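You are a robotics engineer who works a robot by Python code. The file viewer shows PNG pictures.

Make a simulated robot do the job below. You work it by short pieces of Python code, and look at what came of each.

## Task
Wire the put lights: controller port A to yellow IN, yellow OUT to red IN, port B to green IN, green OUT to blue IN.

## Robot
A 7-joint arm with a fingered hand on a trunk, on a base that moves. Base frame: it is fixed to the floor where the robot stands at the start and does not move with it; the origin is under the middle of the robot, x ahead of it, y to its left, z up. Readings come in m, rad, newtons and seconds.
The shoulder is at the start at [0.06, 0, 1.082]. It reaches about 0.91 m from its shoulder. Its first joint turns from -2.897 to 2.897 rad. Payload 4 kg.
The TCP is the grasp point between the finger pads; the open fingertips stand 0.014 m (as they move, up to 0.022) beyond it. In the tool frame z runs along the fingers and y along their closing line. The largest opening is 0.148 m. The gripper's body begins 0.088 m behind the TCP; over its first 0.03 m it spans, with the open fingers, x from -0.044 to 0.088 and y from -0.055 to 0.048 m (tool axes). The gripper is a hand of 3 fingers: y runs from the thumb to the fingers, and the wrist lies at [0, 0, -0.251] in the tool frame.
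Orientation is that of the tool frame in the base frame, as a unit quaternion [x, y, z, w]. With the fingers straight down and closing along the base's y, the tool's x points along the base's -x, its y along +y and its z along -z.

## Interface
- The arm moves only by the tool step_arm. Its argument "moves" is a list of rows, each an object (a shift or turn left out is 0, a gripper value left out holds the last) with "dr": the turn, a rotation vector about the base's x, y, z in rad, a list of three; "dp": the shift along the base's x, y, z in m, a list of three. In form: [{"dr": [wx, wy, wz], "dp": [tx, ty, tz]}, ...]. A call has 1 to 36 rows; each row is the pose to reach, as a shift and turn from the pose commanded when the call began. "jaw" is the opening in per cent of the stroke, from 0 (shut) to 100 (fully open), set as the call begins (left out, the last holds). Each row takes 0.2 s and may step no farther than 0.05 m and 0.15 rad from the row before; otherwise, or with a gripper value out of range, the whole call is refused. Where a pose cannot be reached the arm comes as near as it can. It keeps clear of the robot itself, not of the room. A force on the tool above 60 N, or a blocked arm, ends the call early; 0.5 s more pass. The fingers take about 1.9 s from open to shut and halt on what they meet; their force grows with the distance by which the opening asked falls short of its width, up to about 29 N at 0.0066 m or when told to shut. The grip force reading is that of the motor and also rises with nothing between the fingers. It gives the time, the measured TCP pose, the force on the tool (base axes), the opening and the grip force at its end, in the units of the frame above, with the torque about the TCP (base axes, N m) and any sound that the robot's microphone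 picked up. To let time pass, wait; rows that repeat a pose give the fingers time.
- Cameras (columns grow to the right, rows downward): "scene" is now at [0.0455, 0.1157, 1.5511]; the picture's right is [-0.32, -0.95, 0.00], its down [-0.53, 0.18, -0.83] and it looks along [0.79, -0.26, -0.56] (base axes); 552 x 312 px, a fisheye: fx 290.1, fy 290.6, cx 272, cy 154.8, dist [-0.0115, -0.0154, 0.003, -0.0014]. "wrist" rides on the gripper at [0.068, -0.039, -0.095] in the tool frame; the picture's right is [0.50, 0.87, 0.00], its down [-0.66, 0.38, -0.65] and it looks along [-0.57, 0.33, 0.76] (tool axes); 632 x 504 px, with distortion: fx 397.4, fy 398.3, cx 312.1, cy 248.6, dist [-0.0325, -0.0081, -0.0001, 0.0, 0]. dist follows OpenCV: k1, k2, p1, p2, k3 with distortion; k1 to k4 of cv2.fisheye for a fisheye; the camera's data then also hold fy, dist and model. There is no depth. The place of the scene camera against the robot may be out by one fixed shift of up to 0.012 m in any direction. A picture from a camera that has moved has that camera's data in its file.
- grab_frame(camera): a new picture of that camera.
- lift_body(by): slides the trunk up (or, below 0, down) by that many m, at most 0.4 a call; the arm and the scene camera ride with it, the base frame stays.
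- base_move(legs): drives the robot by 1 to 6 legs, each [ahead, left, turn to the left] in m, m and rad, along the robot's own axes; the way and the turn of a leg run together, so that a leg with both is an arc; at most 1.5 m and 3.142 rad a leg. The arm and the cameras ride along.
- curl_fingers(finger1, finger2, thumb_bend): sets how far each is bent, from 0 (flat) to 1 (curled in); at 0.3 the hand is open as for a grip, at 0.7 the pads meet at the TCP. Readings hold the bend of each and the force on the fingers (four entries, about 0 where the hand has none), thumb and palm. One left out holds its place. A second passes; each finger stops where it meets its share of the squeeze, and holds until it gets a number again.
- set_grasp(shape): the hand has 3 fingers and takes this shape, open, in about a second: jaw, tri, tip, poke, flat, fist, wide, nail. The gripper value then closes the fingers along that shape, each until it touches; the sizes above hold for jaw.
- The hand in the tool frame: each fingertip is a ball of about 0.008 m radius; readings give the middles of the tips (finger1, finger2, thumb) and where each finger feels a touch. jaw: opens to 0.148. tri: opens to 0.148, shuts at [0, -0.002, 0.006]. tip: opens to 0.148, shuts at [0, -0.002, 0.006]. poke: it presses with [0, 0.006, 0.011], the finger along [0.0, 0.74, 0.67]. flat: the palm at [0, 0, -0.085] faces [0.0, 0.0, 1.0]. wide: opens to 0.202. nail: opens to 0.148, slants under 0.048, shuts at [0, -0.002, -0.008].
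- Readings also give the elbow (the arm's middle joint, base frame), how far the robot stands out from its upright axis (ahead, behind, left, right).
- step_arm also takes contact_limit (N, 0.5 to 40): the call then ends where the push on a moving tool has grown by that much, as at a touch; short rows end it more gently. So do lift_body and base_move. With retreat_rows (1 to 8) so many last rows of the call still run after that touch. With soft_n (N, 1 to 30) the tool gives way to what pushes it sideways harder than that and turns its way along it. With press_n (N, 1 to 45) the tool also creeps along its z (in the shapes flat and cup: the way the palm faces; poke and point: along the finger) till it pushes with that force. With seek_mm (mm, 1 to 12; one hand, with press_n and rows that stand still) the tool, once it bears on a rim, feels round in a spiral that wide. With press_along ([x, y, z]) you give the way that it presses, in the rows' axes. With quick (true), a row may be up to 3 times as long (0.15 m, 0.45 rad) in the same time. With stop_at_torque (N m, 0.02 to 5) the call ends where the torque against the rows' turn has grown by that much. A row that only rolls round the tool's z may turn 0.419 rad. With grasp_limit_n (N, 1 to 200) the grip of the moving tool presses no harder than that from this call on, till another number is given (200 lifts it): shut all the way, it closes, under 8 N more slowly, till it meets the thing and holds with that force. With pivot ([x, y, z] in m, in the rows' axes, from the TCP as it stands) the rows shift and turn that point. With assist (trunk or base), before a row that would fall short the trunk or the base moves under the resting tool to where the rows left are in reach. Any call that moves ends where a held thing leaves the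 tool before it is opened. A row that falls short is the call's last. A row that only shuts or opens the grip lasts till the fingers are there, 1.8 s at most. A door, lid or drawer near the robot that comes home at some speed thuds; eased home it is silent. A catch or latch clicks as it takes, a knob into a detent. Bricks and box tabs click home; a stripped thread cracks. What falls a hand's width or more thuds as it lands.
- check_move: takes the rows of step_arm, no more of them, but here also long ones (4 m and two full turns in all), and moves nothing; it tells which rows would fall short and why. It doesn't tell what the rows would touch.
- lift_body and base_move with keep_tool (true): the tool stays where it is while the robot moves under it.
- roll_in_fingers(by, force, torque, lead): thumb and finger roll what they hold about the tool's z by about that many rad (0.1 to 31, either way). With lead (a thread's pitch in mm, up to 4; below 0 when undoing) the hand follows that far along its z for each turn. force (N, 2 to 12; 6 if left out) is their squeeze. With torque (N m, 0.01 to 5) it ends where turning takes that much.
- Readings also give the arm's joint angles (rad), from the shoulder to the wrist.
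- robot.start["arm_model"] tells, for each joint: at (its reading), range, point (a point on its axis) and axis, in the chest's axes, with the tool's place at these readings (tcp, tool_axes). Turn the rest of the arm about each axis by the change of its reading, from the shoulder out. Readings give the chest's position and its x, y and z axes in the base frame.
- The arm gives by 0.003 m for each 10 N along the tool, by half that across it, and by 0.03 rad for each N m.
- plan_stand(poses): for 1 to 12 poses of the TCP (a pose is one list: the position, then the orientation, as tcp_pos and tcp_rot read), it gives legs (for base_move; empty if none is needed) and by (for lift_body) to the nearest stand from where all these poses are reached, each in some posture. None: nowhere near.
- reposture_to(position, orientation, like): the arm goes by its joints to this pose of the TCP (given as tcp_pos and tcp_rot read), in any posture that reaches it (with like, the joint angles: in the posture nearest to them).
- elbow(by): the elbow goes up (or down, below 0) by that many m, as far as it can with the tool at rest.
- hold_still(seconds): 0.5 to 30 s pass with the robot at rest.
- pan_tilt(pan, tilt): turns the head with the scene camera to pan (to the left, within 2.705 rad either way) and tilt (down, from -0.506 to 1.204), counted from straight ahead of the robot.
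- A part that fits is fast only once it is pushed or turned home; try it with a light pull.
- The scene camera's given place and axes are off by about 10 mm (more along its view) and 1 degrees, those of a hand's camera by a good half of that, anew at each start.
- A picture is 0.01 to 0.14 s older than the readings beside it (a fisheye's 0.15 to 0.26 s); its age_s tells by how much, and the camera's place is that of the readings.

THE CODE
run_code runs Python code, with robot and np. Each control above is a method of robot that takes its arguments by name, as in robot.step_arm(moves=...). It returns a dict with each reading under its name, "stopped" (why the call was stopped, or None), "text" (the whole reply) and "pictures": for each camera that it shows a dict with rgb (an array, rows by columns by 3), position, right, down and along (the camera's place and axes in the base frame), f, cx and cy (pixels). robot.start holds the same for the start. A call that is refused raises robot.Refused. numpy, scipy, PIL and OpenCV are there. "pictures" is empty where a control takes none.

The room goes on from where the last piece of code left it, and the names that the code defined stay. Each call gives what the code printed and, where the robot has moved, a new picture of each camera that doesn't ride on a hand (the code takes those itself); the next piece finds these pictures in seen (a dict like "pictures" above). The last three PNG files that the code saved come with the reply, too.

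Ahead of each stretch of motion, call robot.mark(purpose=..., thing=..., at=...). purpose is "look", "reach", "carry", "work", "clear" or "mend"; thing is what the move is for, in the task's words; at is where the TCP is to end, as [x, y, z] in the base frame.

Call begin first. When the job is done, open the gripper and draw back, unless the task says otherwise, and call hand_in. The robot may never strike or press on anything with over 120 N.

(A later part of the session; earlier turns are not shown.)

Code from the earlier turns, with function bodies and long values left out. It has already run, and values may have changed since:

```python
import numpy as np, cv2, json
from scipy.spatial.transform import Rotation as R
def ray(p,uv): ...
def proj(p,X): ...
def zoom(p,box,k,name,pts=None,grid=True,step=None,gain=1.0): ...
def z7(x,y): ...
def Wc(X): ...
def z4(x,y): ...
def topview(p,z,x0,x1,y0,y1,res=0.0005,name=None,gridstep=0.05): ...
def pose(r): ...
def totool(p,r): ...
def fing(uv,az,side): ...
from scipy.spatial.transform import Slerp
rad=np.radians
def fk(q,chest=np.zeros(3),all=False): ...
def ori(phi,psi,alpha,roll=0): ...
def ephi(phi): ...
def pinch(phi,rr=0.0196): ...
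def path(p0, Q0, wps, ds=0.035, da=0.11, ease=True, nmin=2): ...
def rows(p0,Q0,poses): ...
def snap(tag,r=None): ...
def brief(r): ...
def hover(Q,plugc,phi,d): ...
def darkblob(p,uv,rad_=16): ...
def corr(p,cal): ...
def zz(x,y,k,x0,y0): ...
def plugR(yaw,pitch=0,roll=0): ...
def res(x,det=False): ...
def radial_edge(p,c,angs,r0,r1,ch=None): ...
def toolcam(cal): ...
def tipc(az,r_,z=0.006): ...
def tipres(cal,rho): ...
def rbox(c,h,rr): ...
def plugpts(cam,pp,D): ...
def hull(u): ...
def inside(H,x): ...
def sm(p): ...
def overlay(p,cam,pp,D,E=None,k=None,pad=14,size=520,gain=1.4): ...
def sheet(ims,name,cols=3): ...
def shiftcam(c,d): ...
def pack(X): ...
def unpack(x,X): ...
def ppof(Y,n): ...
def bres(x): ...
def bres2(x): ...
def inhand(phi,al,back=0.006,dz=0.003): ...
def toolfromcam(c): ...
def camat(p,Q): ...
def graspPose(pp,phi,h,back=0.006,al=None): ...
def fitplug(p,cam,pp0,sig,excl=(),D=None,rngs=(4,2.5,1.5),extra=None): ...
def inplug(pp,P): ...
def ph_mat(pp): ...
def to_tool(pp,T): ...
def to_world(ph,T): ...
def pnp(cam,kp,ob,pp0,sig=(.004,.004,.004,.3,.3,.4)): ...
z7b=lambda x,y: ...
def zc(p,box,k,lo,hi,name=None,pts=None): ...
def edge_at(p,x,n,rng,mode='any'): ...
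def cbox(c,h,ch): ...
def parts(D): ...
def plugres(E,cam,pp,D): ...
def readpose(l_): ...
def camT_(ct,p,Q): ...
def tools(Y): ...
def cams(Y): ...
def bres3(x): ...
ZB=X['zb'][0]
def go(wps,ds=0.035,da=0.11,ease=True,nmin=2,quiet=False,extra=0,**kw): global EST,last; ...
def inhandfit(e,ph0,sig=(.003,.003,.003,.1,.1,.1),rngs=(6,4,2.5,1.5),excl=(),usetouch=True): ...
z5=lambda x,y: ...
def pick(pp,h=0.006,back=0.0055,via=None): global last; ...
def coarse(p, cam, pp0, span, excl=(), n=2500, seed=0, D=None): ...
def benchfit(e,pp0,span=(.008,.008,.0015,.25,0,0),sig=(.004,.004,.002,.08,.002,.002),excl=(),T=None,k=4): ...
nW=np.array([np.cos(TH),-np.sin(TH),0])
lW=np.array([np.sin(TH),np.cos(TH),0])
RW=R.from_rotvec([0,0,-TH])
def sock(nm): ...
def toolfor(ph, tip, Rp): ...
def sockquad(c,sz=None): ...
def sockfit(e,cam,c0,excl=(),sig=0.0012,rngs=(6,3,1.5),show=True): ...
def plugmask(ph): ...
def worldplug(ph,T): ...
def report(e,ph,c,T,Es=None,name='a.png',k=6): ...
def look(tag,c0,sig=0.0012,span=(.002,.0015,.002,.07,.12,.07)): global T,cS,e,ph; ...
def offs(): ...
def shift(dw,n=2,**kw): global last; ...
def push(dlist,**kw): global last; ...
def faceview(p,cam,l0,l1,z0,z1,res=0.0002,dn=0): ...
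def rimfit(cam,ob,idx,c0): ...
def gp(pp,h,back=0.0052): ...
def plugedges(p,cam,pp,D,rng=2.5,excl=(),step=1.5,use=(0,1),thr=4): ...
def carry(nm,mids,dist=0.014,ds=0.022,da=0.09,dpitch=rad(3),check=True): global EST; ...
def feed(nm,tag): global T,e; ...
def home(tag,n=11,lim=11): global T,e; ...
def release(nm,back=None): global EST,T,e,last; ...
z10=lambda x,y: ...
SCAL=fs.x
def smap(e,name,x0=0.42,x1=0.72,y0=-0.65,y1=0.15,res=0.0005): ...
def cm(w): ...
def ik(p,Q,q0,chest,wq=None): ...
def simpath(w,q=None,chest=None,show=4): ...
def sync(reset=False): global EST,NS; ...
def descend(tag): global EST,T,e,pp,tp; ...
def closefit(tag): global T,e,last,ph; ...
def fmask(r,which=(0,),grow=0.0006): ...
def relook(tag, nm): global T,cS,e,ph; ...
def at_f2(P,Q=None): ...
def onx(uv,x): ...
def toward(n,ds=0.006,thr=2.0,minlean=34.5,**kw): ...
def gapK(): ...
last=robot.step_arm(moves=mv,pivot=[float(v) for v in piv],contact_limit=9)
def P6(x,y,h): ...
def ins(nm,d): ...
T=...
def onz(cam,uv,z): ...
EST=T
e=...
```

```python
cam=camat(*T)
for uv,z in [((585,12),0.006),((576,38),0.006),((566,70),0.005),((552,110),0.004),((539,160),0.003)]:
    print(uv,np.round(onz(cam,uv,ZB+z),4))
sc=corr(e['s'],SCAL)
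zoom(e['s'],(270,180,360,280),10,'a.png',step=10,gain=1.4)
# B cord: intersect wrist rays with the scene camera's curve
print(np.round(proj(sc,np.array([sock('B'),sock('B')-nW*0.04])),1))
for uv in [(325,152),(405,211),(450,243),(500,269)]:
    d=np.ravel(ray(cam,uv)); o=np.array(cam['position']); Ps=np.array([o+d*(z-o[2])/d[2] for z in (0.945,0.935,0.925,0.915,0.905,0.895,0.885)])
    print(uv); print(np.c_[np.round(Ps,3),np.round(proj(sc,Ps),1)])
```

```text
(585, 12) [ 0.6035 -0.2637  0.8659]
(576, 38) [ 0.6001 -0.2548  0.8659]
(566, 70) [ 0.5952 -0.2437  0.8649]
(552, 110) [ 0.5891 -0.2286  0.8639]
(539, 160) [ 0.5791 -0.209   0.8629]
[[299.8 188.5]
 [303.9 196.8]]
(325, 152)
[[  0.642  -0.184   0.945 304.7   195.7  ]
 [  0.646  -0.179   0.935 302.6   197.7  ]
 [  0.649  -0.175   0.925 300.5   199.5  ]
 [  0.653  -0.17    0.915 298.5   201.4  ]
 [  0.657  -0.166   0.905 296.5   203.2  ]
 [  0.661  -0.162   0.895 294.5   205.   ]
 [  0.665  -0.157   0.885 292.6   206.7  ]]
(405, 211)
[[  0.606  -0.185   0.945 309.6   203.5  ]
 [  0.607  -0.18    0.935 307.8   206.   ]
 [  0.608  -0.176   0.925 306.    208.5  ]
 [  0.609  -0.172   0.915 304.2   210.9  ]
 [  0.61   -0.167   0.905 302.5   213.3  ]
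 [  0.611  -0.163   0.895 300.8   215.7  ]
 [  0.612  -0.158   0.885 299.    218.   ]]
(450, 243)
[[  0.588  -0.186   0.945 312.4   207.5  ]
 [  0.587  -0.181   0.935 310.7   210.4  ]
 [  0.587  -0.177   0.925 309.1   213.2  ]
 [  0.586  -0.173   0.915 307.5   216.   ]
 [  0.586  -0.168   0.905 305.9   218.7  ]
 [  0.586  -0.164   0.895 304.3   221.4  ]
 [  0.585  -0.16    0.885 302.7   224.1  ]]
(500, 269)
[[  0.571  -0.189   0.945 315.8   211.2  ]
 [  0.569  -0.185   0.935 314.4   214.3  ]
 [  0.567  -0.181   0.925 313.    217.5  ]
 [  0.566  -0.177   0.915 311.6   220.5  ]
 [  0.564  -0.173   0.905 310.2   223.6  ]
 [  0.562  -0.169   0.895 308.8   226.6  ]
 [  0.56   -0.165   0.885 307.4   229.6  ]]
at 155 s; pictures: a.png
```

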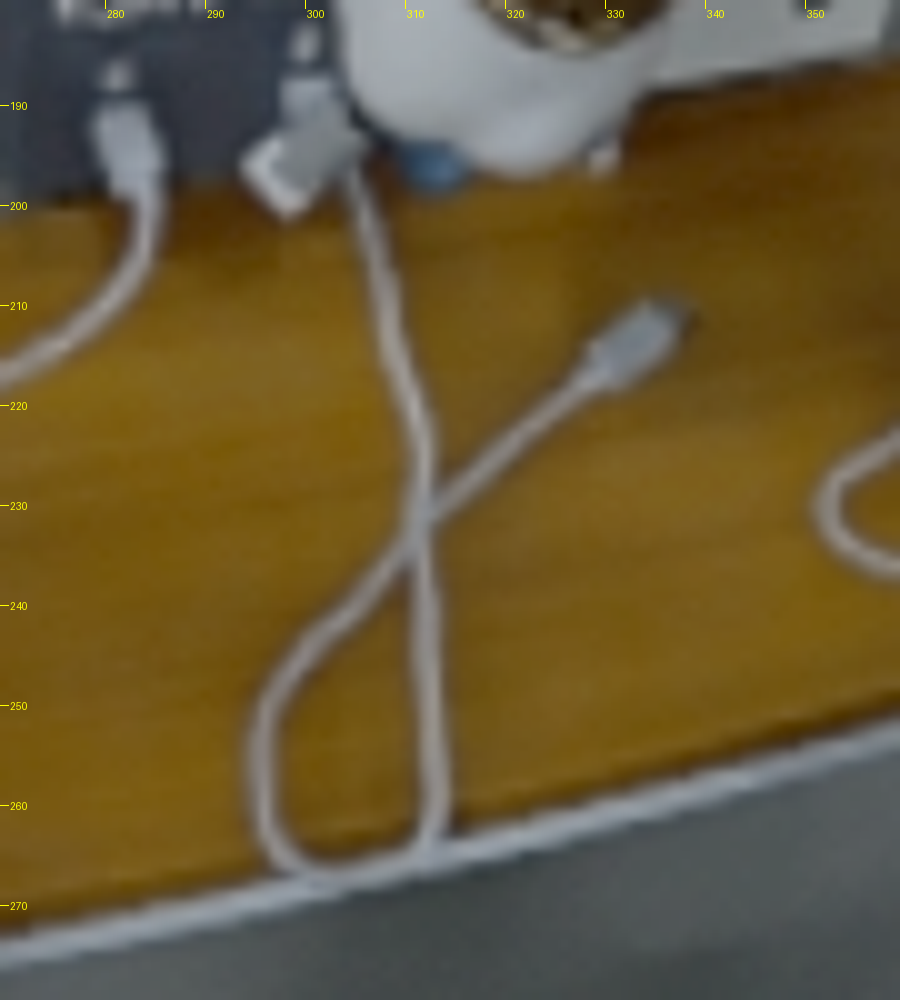

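```python
pp=P6(0.609,-0.2765,-66); pc,Qc=gp(pp,0.03)
Qh=Slerp([0,1],R.concatenate([EST[1],Qc])); NS=1
w=[((0.607,-0.235,0.975),Qh(0.42)),(pc+[-0.002,0.0,0.024],Qh(0.92)),(pc,Qc)]
t=robot.check_move(moves=rows(*EST,path(*EST,w+[gp(pp,0.003)],ds=0.026,da=0.12)))['text'].split('\n')[0]; print(t)
if 'every row' in t:
    robot.mark(purpose='reach',thing='loose plug of the port B cable',at=[float(v) for v in gp(pp,0.003)[0]])
    go(w,ds=0.024,da=0.11)
    e=snap('hov6'); T=readpose(e); sync(reset=True)
    zoom(e['w'],(0,0,632,504),2,'a.png',step=50,gain=1.3)
    pp,im=benchfit(e,pp,span=(.008,.008,.0015,.25,0,0)); im.save('b.png')
```

```text
every row is in reach
stopped None
clock 157.8
tcp_pos [0.6065, -0.2705, 0.9001]
tcp_rot [-0.195, 0.91, -0.357, 0.077]
wrist_force [0.5, 0.7, 0.9]
wrist_torque [-0.02, -0.02, 0.01]
finger_gap 0.0356
finger_force 0.2
bend [0.63, 0.63, 1.0]
finger forces [0.0, 0.0, 0.0, 0.0, 0.0, 0.0]
fingertips [[0.0186, 0.0112, 0.0065], [-0.0189, 0.0098, 0.0049], [0.0004, 0.0285, -0.0383]]
joint angles [0.159, 0.737, -0.11, 1.703, 1.932, -0.538, 1.953]
elbow [0.3094, -0.0437, 1.3059]
chest position [0.0012, -0.0005, 1.0813]
* joints allow a turn about the tool's z of [1.571, -5.061]
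rows 13 read-target mm [-0.   0.5 -0.3] deg [0.16 0.01 0.21] 
actual-commanded mm [0. 0. 0.]
coarse score 2.99
fit n 107 rms 0.48 d mm [-0.15  0.37  0.03] deg [-0.9  0.   0. ] sd [0.47 0.17 0.64 0.25 0.11 0.11]
plug [ 0.609  -0.2761  0.867 ] [-66.6   0.    0. ]
at 158 s; pictures: scene, a.png, b.png
```

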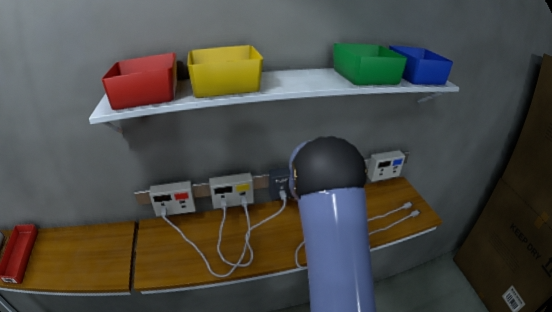

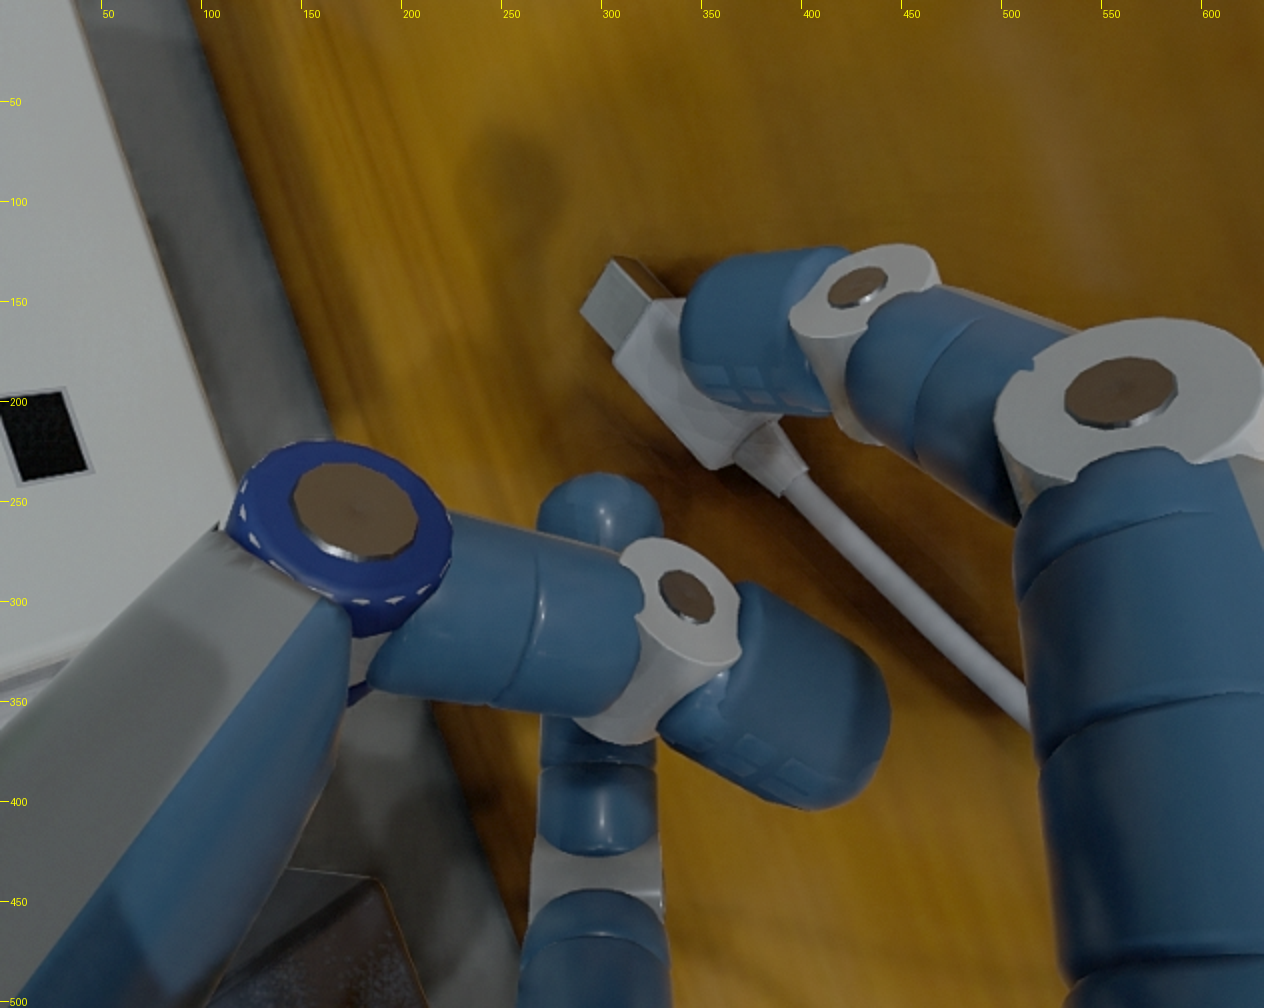

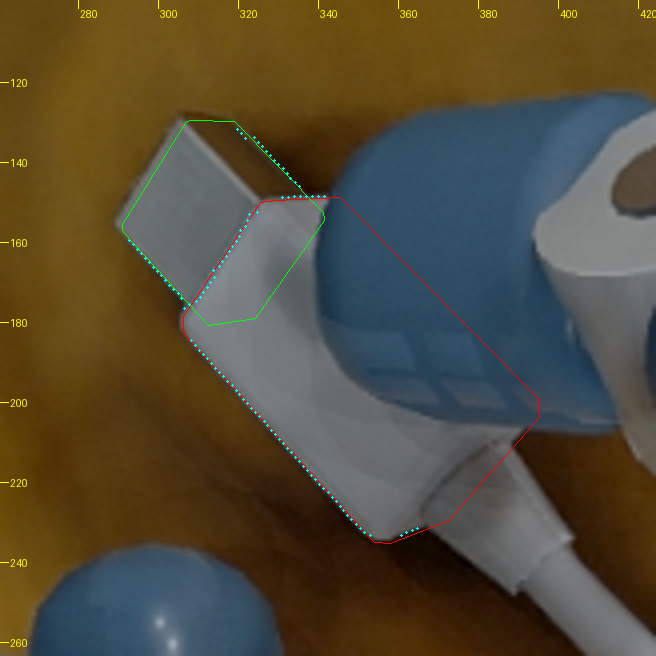

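```python
robot.mark(purpose='reach',thing='loose plug of the port B cable',at=[float(v) for v in gp(pp,0.003)[0]])
ok=descend('down6'); print(ok,last['joint angles'],last['wrist_torque'])
if ok: closefit('grip6')
```

```text
rows 10 read-target mm [-1.1 -1.   8.3] deg [-0.31 -0.34  0.14] stopped in row 10: the force on the tool changed by as much as was ask
[1.8, -1.9, 9.1] [4.1, 4.9, 0.0, 0.1, 0.0, 0.0]
coarse score 3.38
fit n 139 rms 0.5 d mm [ 1.23 -0.13 -1.41] deg [-0.  0.  0.] sd [0.23 0.09 0.28 0.22 0.11 0.12]
plug [ 0.6087 -0.2769  0.8663] [-66.4   0.    0. ]
tips [[-9.1, -17.6, 3.5], [-8.7, 15.3, 3.8], [-52.5, -1.2, 24.3]]
True [0.112, 0.784, -0.168, 1.7, 1.908, -0.51, 2.028] [0.01, -0.02, 0.01]
[-0.2, -0.3, 0.0] [6.0, 5.8, 0.0, 0.0, 0.1, 0.0]
[0.2, 0.4, -0.6] [10.9, 10.9, 0.0, 0.0, 0.0, 0.1]
coarse score 2.87
fit n 124 rms 0.59 d mm [-1.28 -1.21  1.78] deg [1.4 3.  3.2] sd [0.26 0.28 0.38 0.93 1.4  1.41]
in hand mm [11.1 -0.1 -6.2] yaw pitch roll [-0.6 -6.7  2.5]
touch in plug [[-9.3, -7.1, 3.8], [-9.6, 8.1, 3.4]]
tips in plug [[-8.6, -12.8, 3.9], [-8.5, 13.0, 3.6], [-55.8, 0.9, 22.8]]
at 162 s; pictures: scene, b.png, a.png
```

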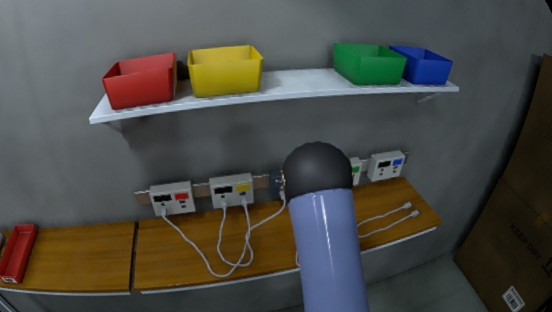

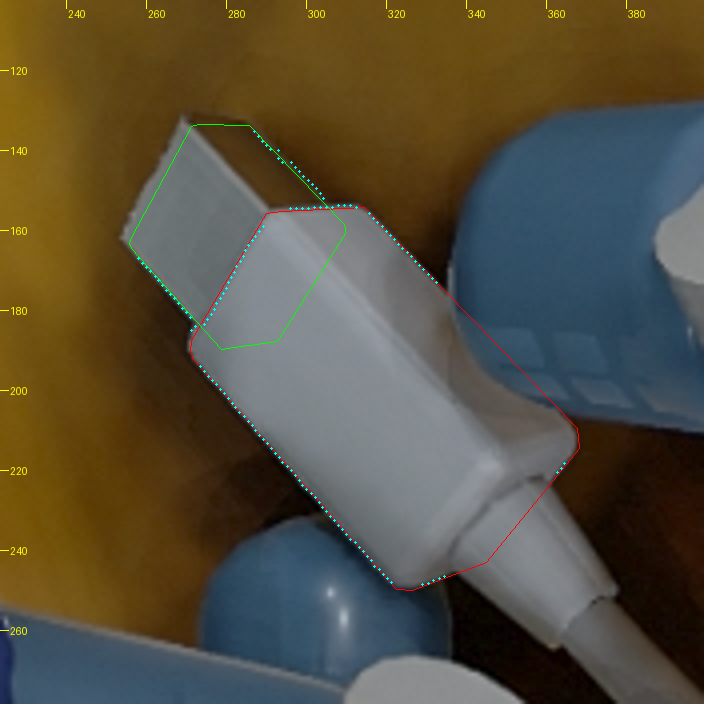

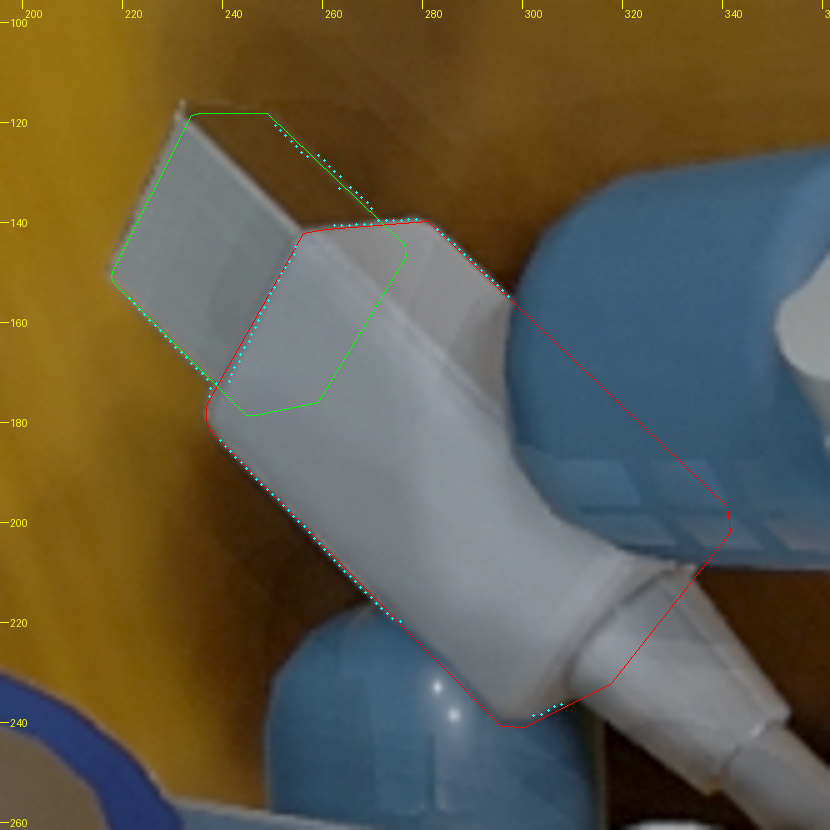

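```python
EST=T;NS=1; p0=T[0].copy()
ok=carry('gIN',lambda pt:[(p0+[-0.001,-0.001,0.025],0.04),((0.598,-0.29,0.94),0.62),(pt-nW*0.014+[0,0,0.0],1.0)],ds=0.022,da=0.1,dpitch=rad(2))
if ok:
    print(last['stopped'])
    e=snap('c6'); zoom(e['w'],(0,0,632,504),2,'c.png',step=50,gain=1.3)
    look('l6',sock('gIN'),span=(.003,.002,.003,.12,.2,.12)); sync()
```

```text
every row is in reach
rows 16 read-target mm [0.3 0.8 0.3] deg [-0.08  0.02  0.27] 
[-0.2, 0.9, 0.1] [11.0, 11.0, 0.1, 0.0, 0.0, 0.0] [1.216, 0.888, 0.979, 1.58, 2.257, -0.52, 0.058]
None
coarse score 2.93
fit n 128 rms 0.36 d mm [ 0.42  0.59 -0.55] deg [-1.3 -0.2  0.5] sd [0.19 0.2  0.27 0.73 1.09 1.5 ]
in hand mm [11.5 -0.  -6.3] yaw pitch roll [ -4.4 -12.8   4.2]
touch in plug [[-8.7, -6.7, 4.6], [-9.4, 7.5, 4.4]]
tips in plug [[-7.7, -13.3, 5.2], [-9.2, 12.4, 4.5], [-53.4, -1.9, 28.9]]
socket n [15 33 15 35] rms 0.15 shift n,l,z mm [-0.17 -0.43  0.07] size [13.1   8.99]
tip-socket n,l,z mm [-13.17  -1.53   3.44] yaw pitch roll [-3.3 -4.3  1. ]
actual-commanded mm [0.2 0.  0.1]
at 166 s; pictures: scene, c.png, b.png, a.png
```

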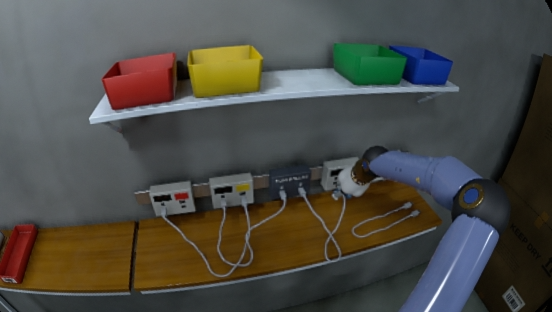

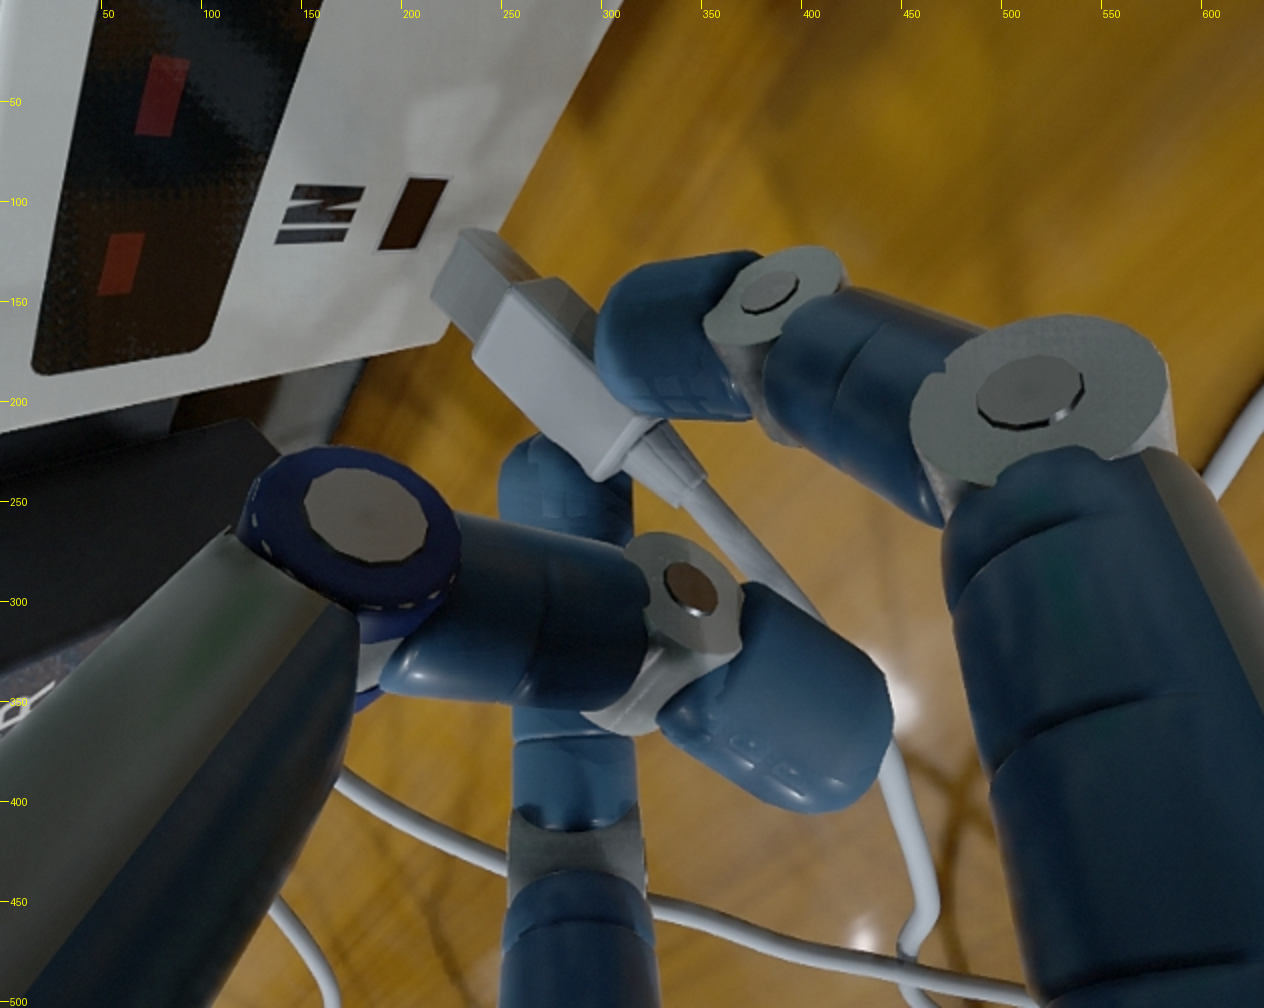

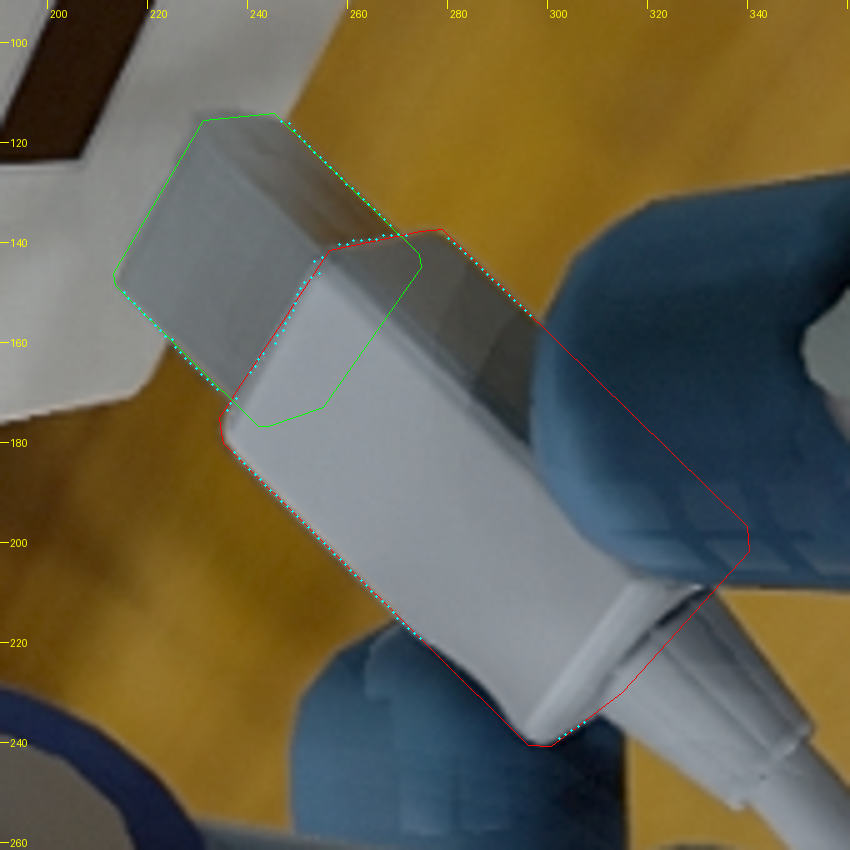

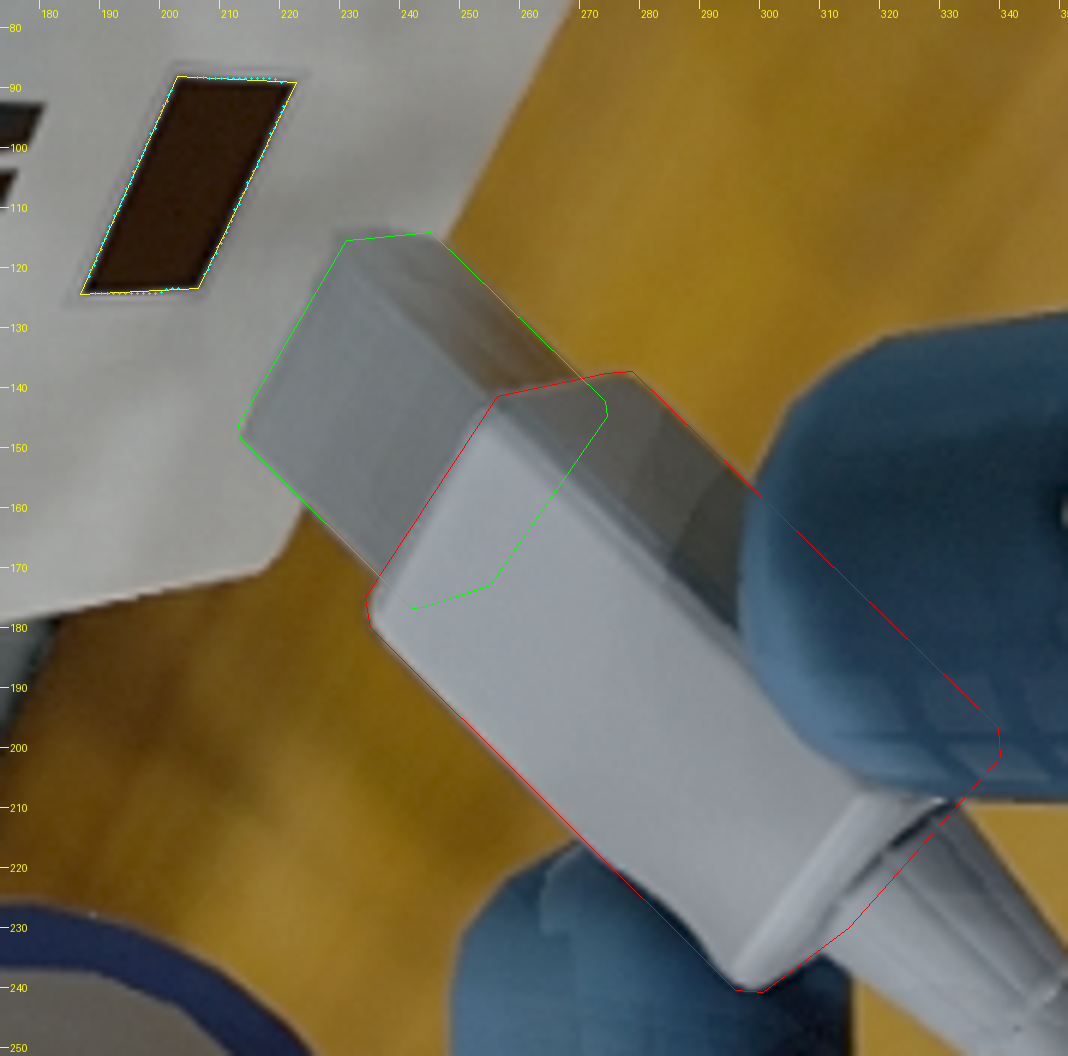

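```python
toward(-0.005,minlean=33.0); relook('m6','gIN'); gapK()
```

```text
lean 32.99930915096383 resid 2.947193406978453 turn 3.666688623369608
rows 2 read-target mm [-1.5 -0.5 -0.7] deg [ 0.25 -0.1  -0.07] 
fit n 124 rms 0.4 d mm [-0.04 -0.06  0.1 ] deg [ 0.  -0.3  0.2] sd [0.11 0.11 0.15 0.27 0.45 0.49]
in hand mm [11.4 -0.1 -6.2] yaw pitch roll [ -4.3 -13.1   4.4]
touch in plug [[-7.8, -8.0, 4.7], [-9.1, 7.6, 4.1]]
tips in plug [[-7.7, -13.2, 5.2], [-9.1, 12.5, 4.4], [-53.0, -2.7, 27.6]]
socket n [15  8 14 36] rms 0.16 shift n,l,z mm [-1.06 -0.04 -0.22] size [13.15  8.93]
tip-socket n,l,z mm [-4.93 -1.28  1.43] yaw pitch roll [-0.2 -3.3  0.5]
knuckle centre gap mm 40.9
at 167 s; pictures: scene, b.png, a.png
```

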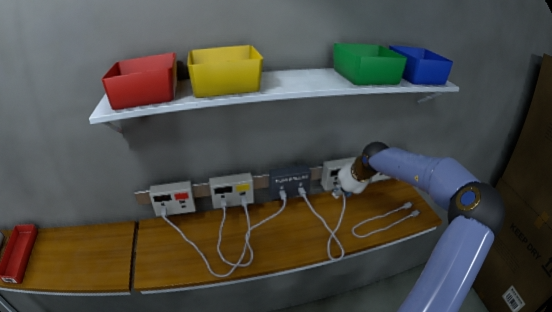

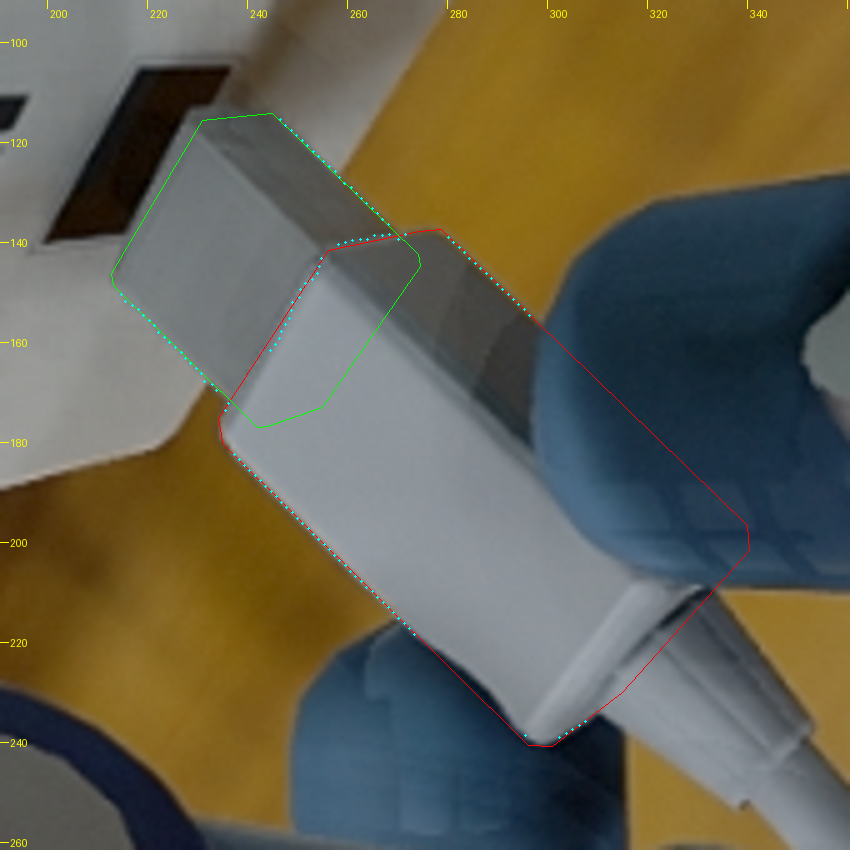

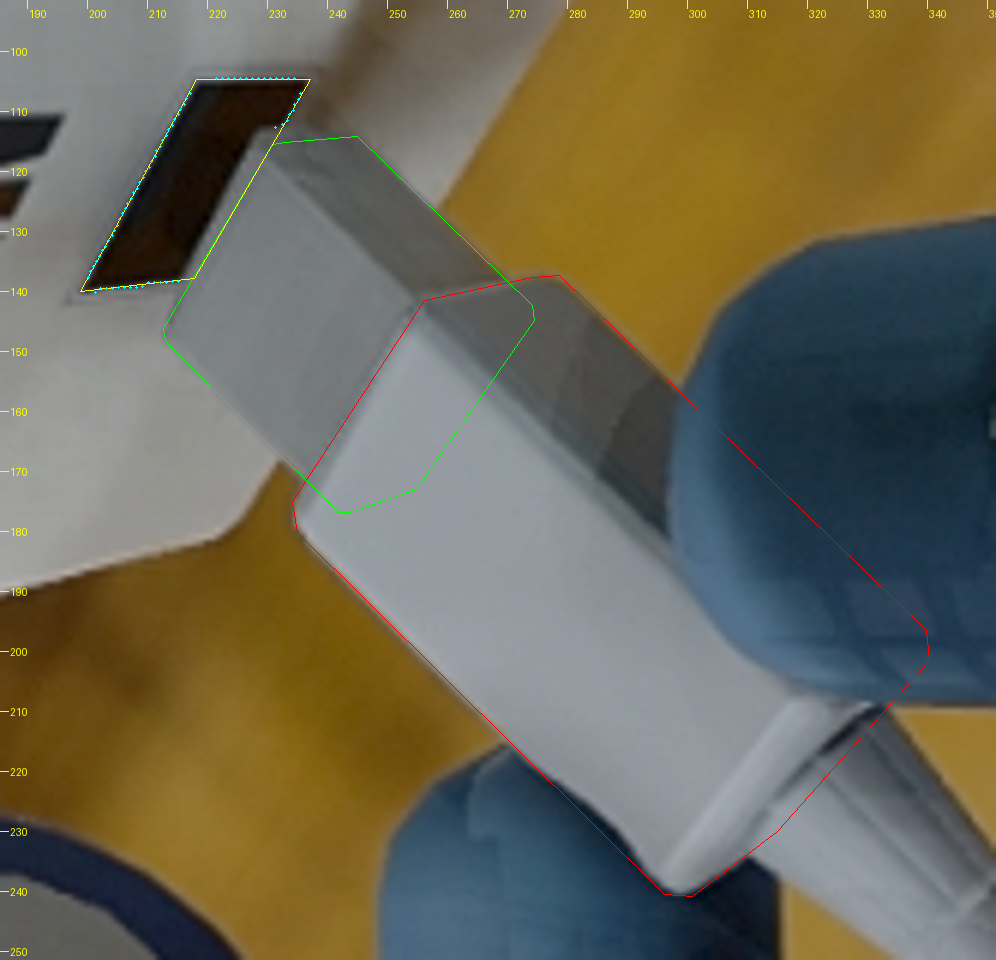

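```python
feed('gIN','f6'); gapK()
```

```text
correct [4.9329 0.5759 0.174 ]
F n,l,z [-3.7  0.6 -0.2] tq [ 0.03  0.01 -0.01] fing [11.4, 11.7] None {}
advance [7.83   1.0605 1.2393] gap was 2.9329364433592993 offset [ 2.8935 -0.2707  2.6462]
knuckle centre gap mm 33.0
at 169 s; pictures: scene, a.png
```

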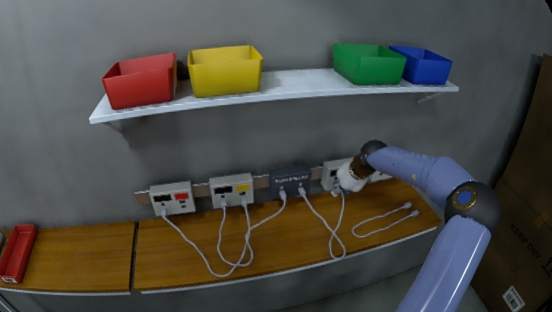

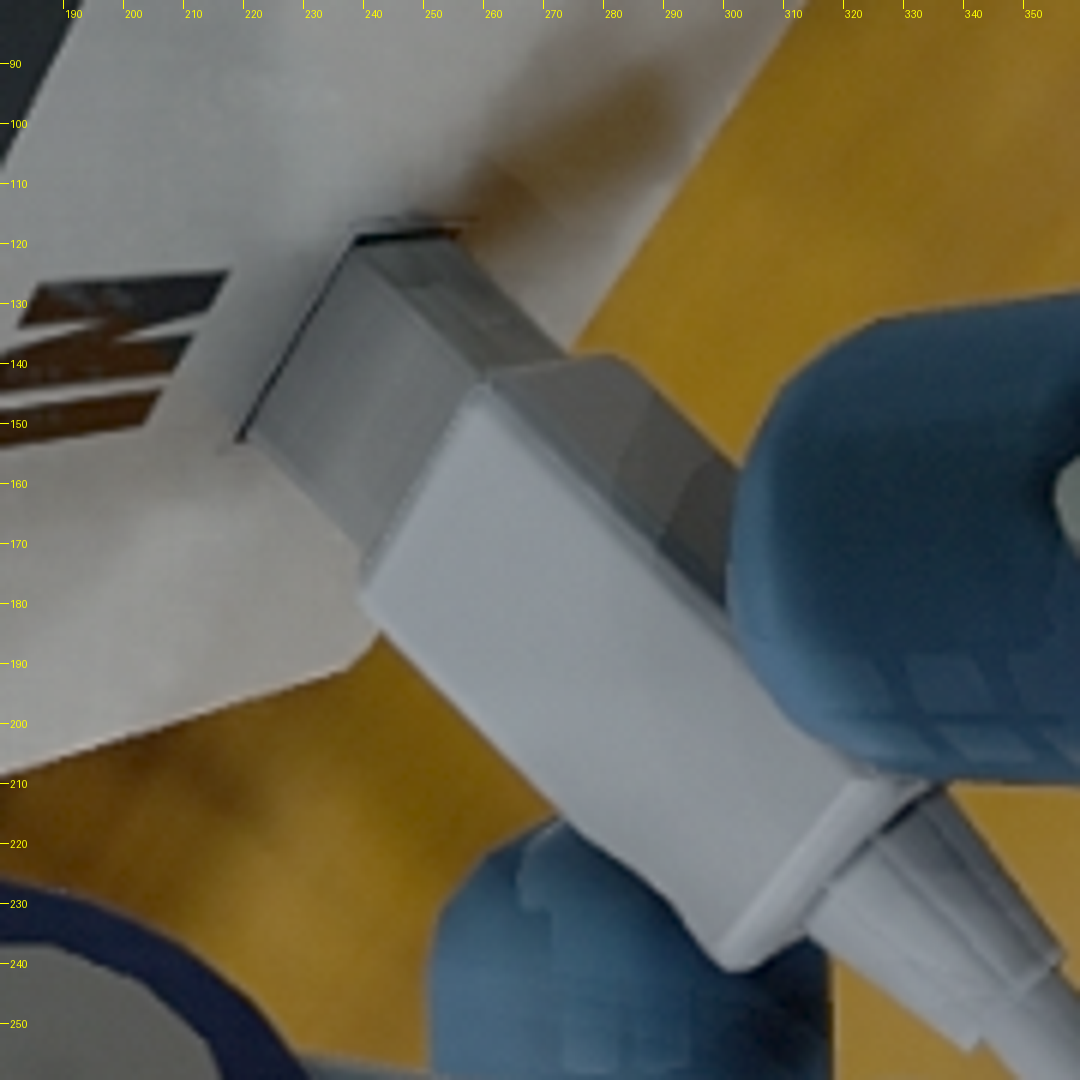

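```python
def home2(tag,n=12,lim=12,tilt=4):
    global e,T,last
    tc=np.array(last['touch'][:2]).mean(0); piv=T[1].apply(tc)
    mv=[{'dp':[float(v) for v in nW*1.7e-3*i],'dr':[float(v) for v in -lW*rad(tilt)*np.clip((i-3)/7,0,1)]} for i in range(1,n+1)]
    last=robot.step_arm(moves=mv,pivot=[float(v) for v in piv],contact_limit=lim)
    print(np.round(RW.inv().apply(last['wrist_force']),1),last['finger forces'],last['stopped'],last.get('heard'))
    e=snap(tag); T=readpose(e); gapK(); zoom(e['w'],(180,80,360,260),6,'a.png',gain=1.5)
home2('h6',n=12,lim=12,tilt=4)
```

```text
[-5.8  0.4  0.6] [10.4, 11.2, 0.0, 0.1, 0.1, 0.1] stopped in row 11: the force on the tool changed by as much as was asked; the commanded pose now lies on the row's line, as far along as the tool got None
knuckle centre gap mm 25.4
at 172 s; pictures: scene, a.png
```

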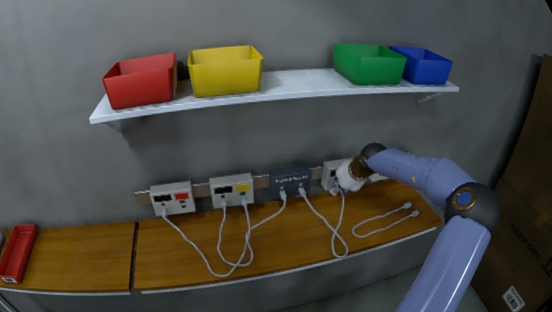

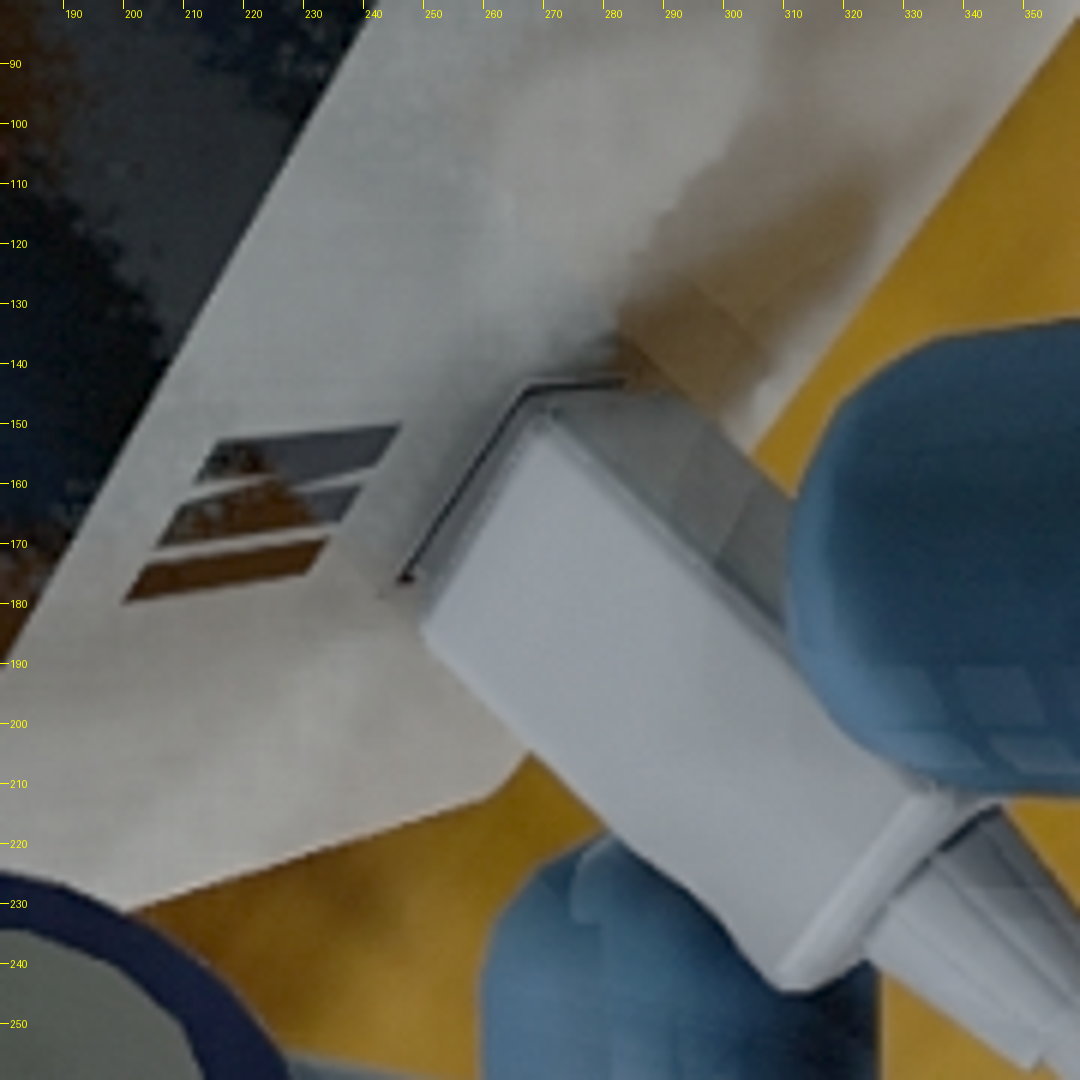

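```python
push([(d,0,0) for d in (1.7,3.4,5.1,6.8,8.3)],contact_limit=16)
e=snap('h6b'); T=readpose(e); gapK(); zoom(e['w'],(180,80,360,260),6,'a.png',gain=1.5); print(last['finger forces'])
```

```text
F n,l,z [-15.5   2.2   2.4] tq [0.03 0.13 0.01] fing [11.4, 14.5] None {'heard': 'snap'}
knuckle centre gap mm 21.2
[11.4, 14.5, 0.1, 0.0, 0.1, 0.0]
at 173 s; pictures: scene, a.png
```

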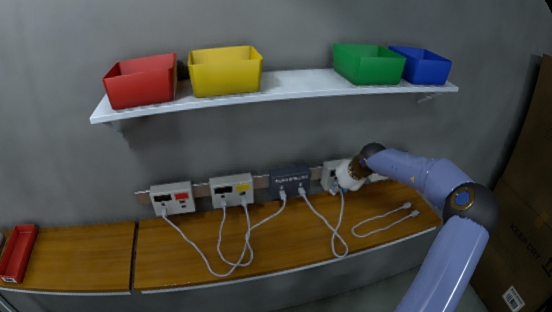

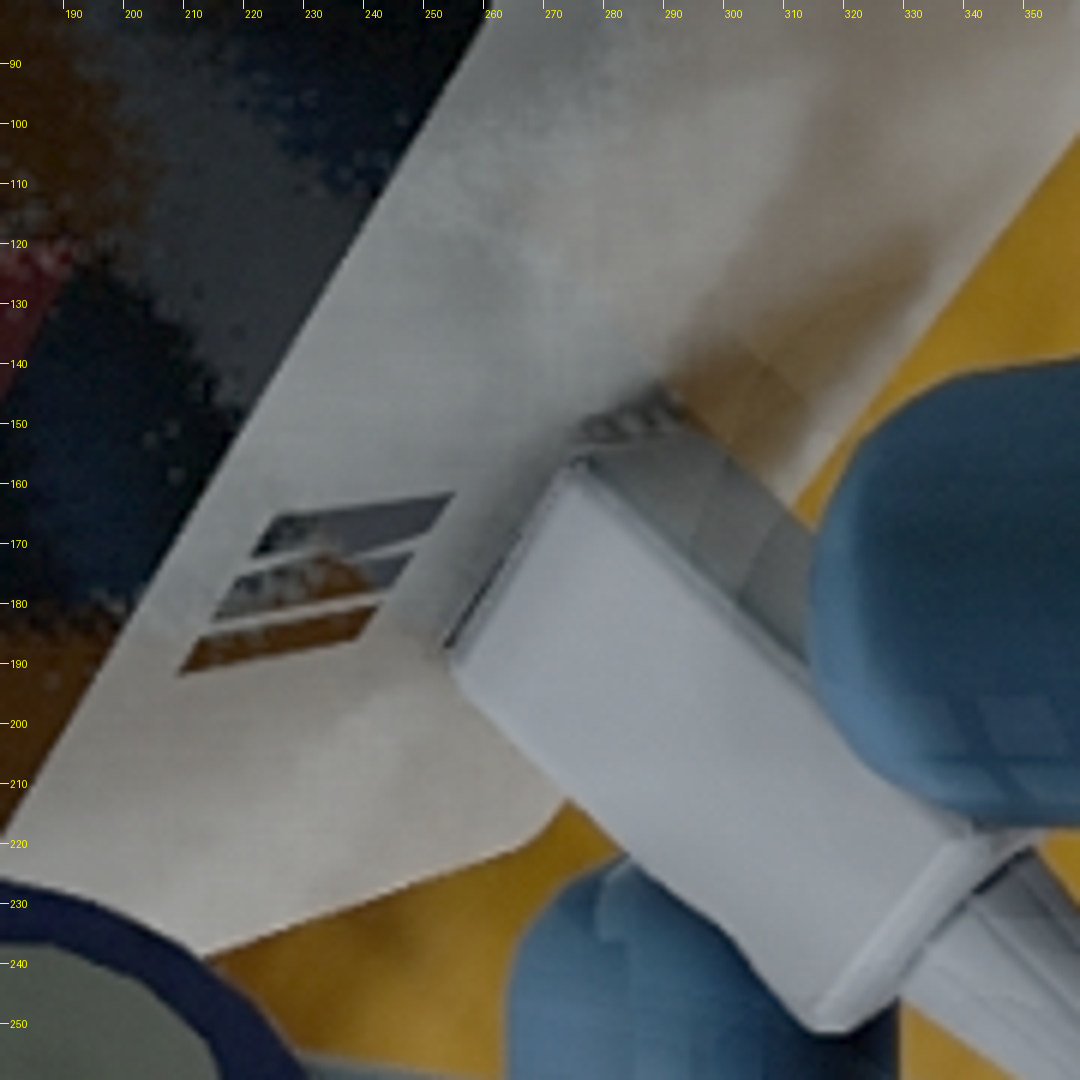

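```python
release('gIN'); print(T[0],last['joint angles'])
smap(e,'b.png',x0=0.40,x1=0.72,y0=-0.65,y1=-0.15,res=0.0004)
```

```text
F n,l,z [-2.   1.3 -0.4] tq [0.02 0.01 0.  ] fing [9.9, 11.5] None {}
[0.1, 0.0, 0.0, 0.0, 0.1, 0.1] [0.0, 0.5, 0.5]
rows 5 read-target mm [-0.4  0.3 -1.2] deg [-0.03 -0.03  0.01] 
[ 0.6166 -0.3017  0.9855] [1.316, 0.862, 1.084, 1.616, 2.278, -0.532, -0.028]
at 176 s; pictures: scene, a.png, b.png
```

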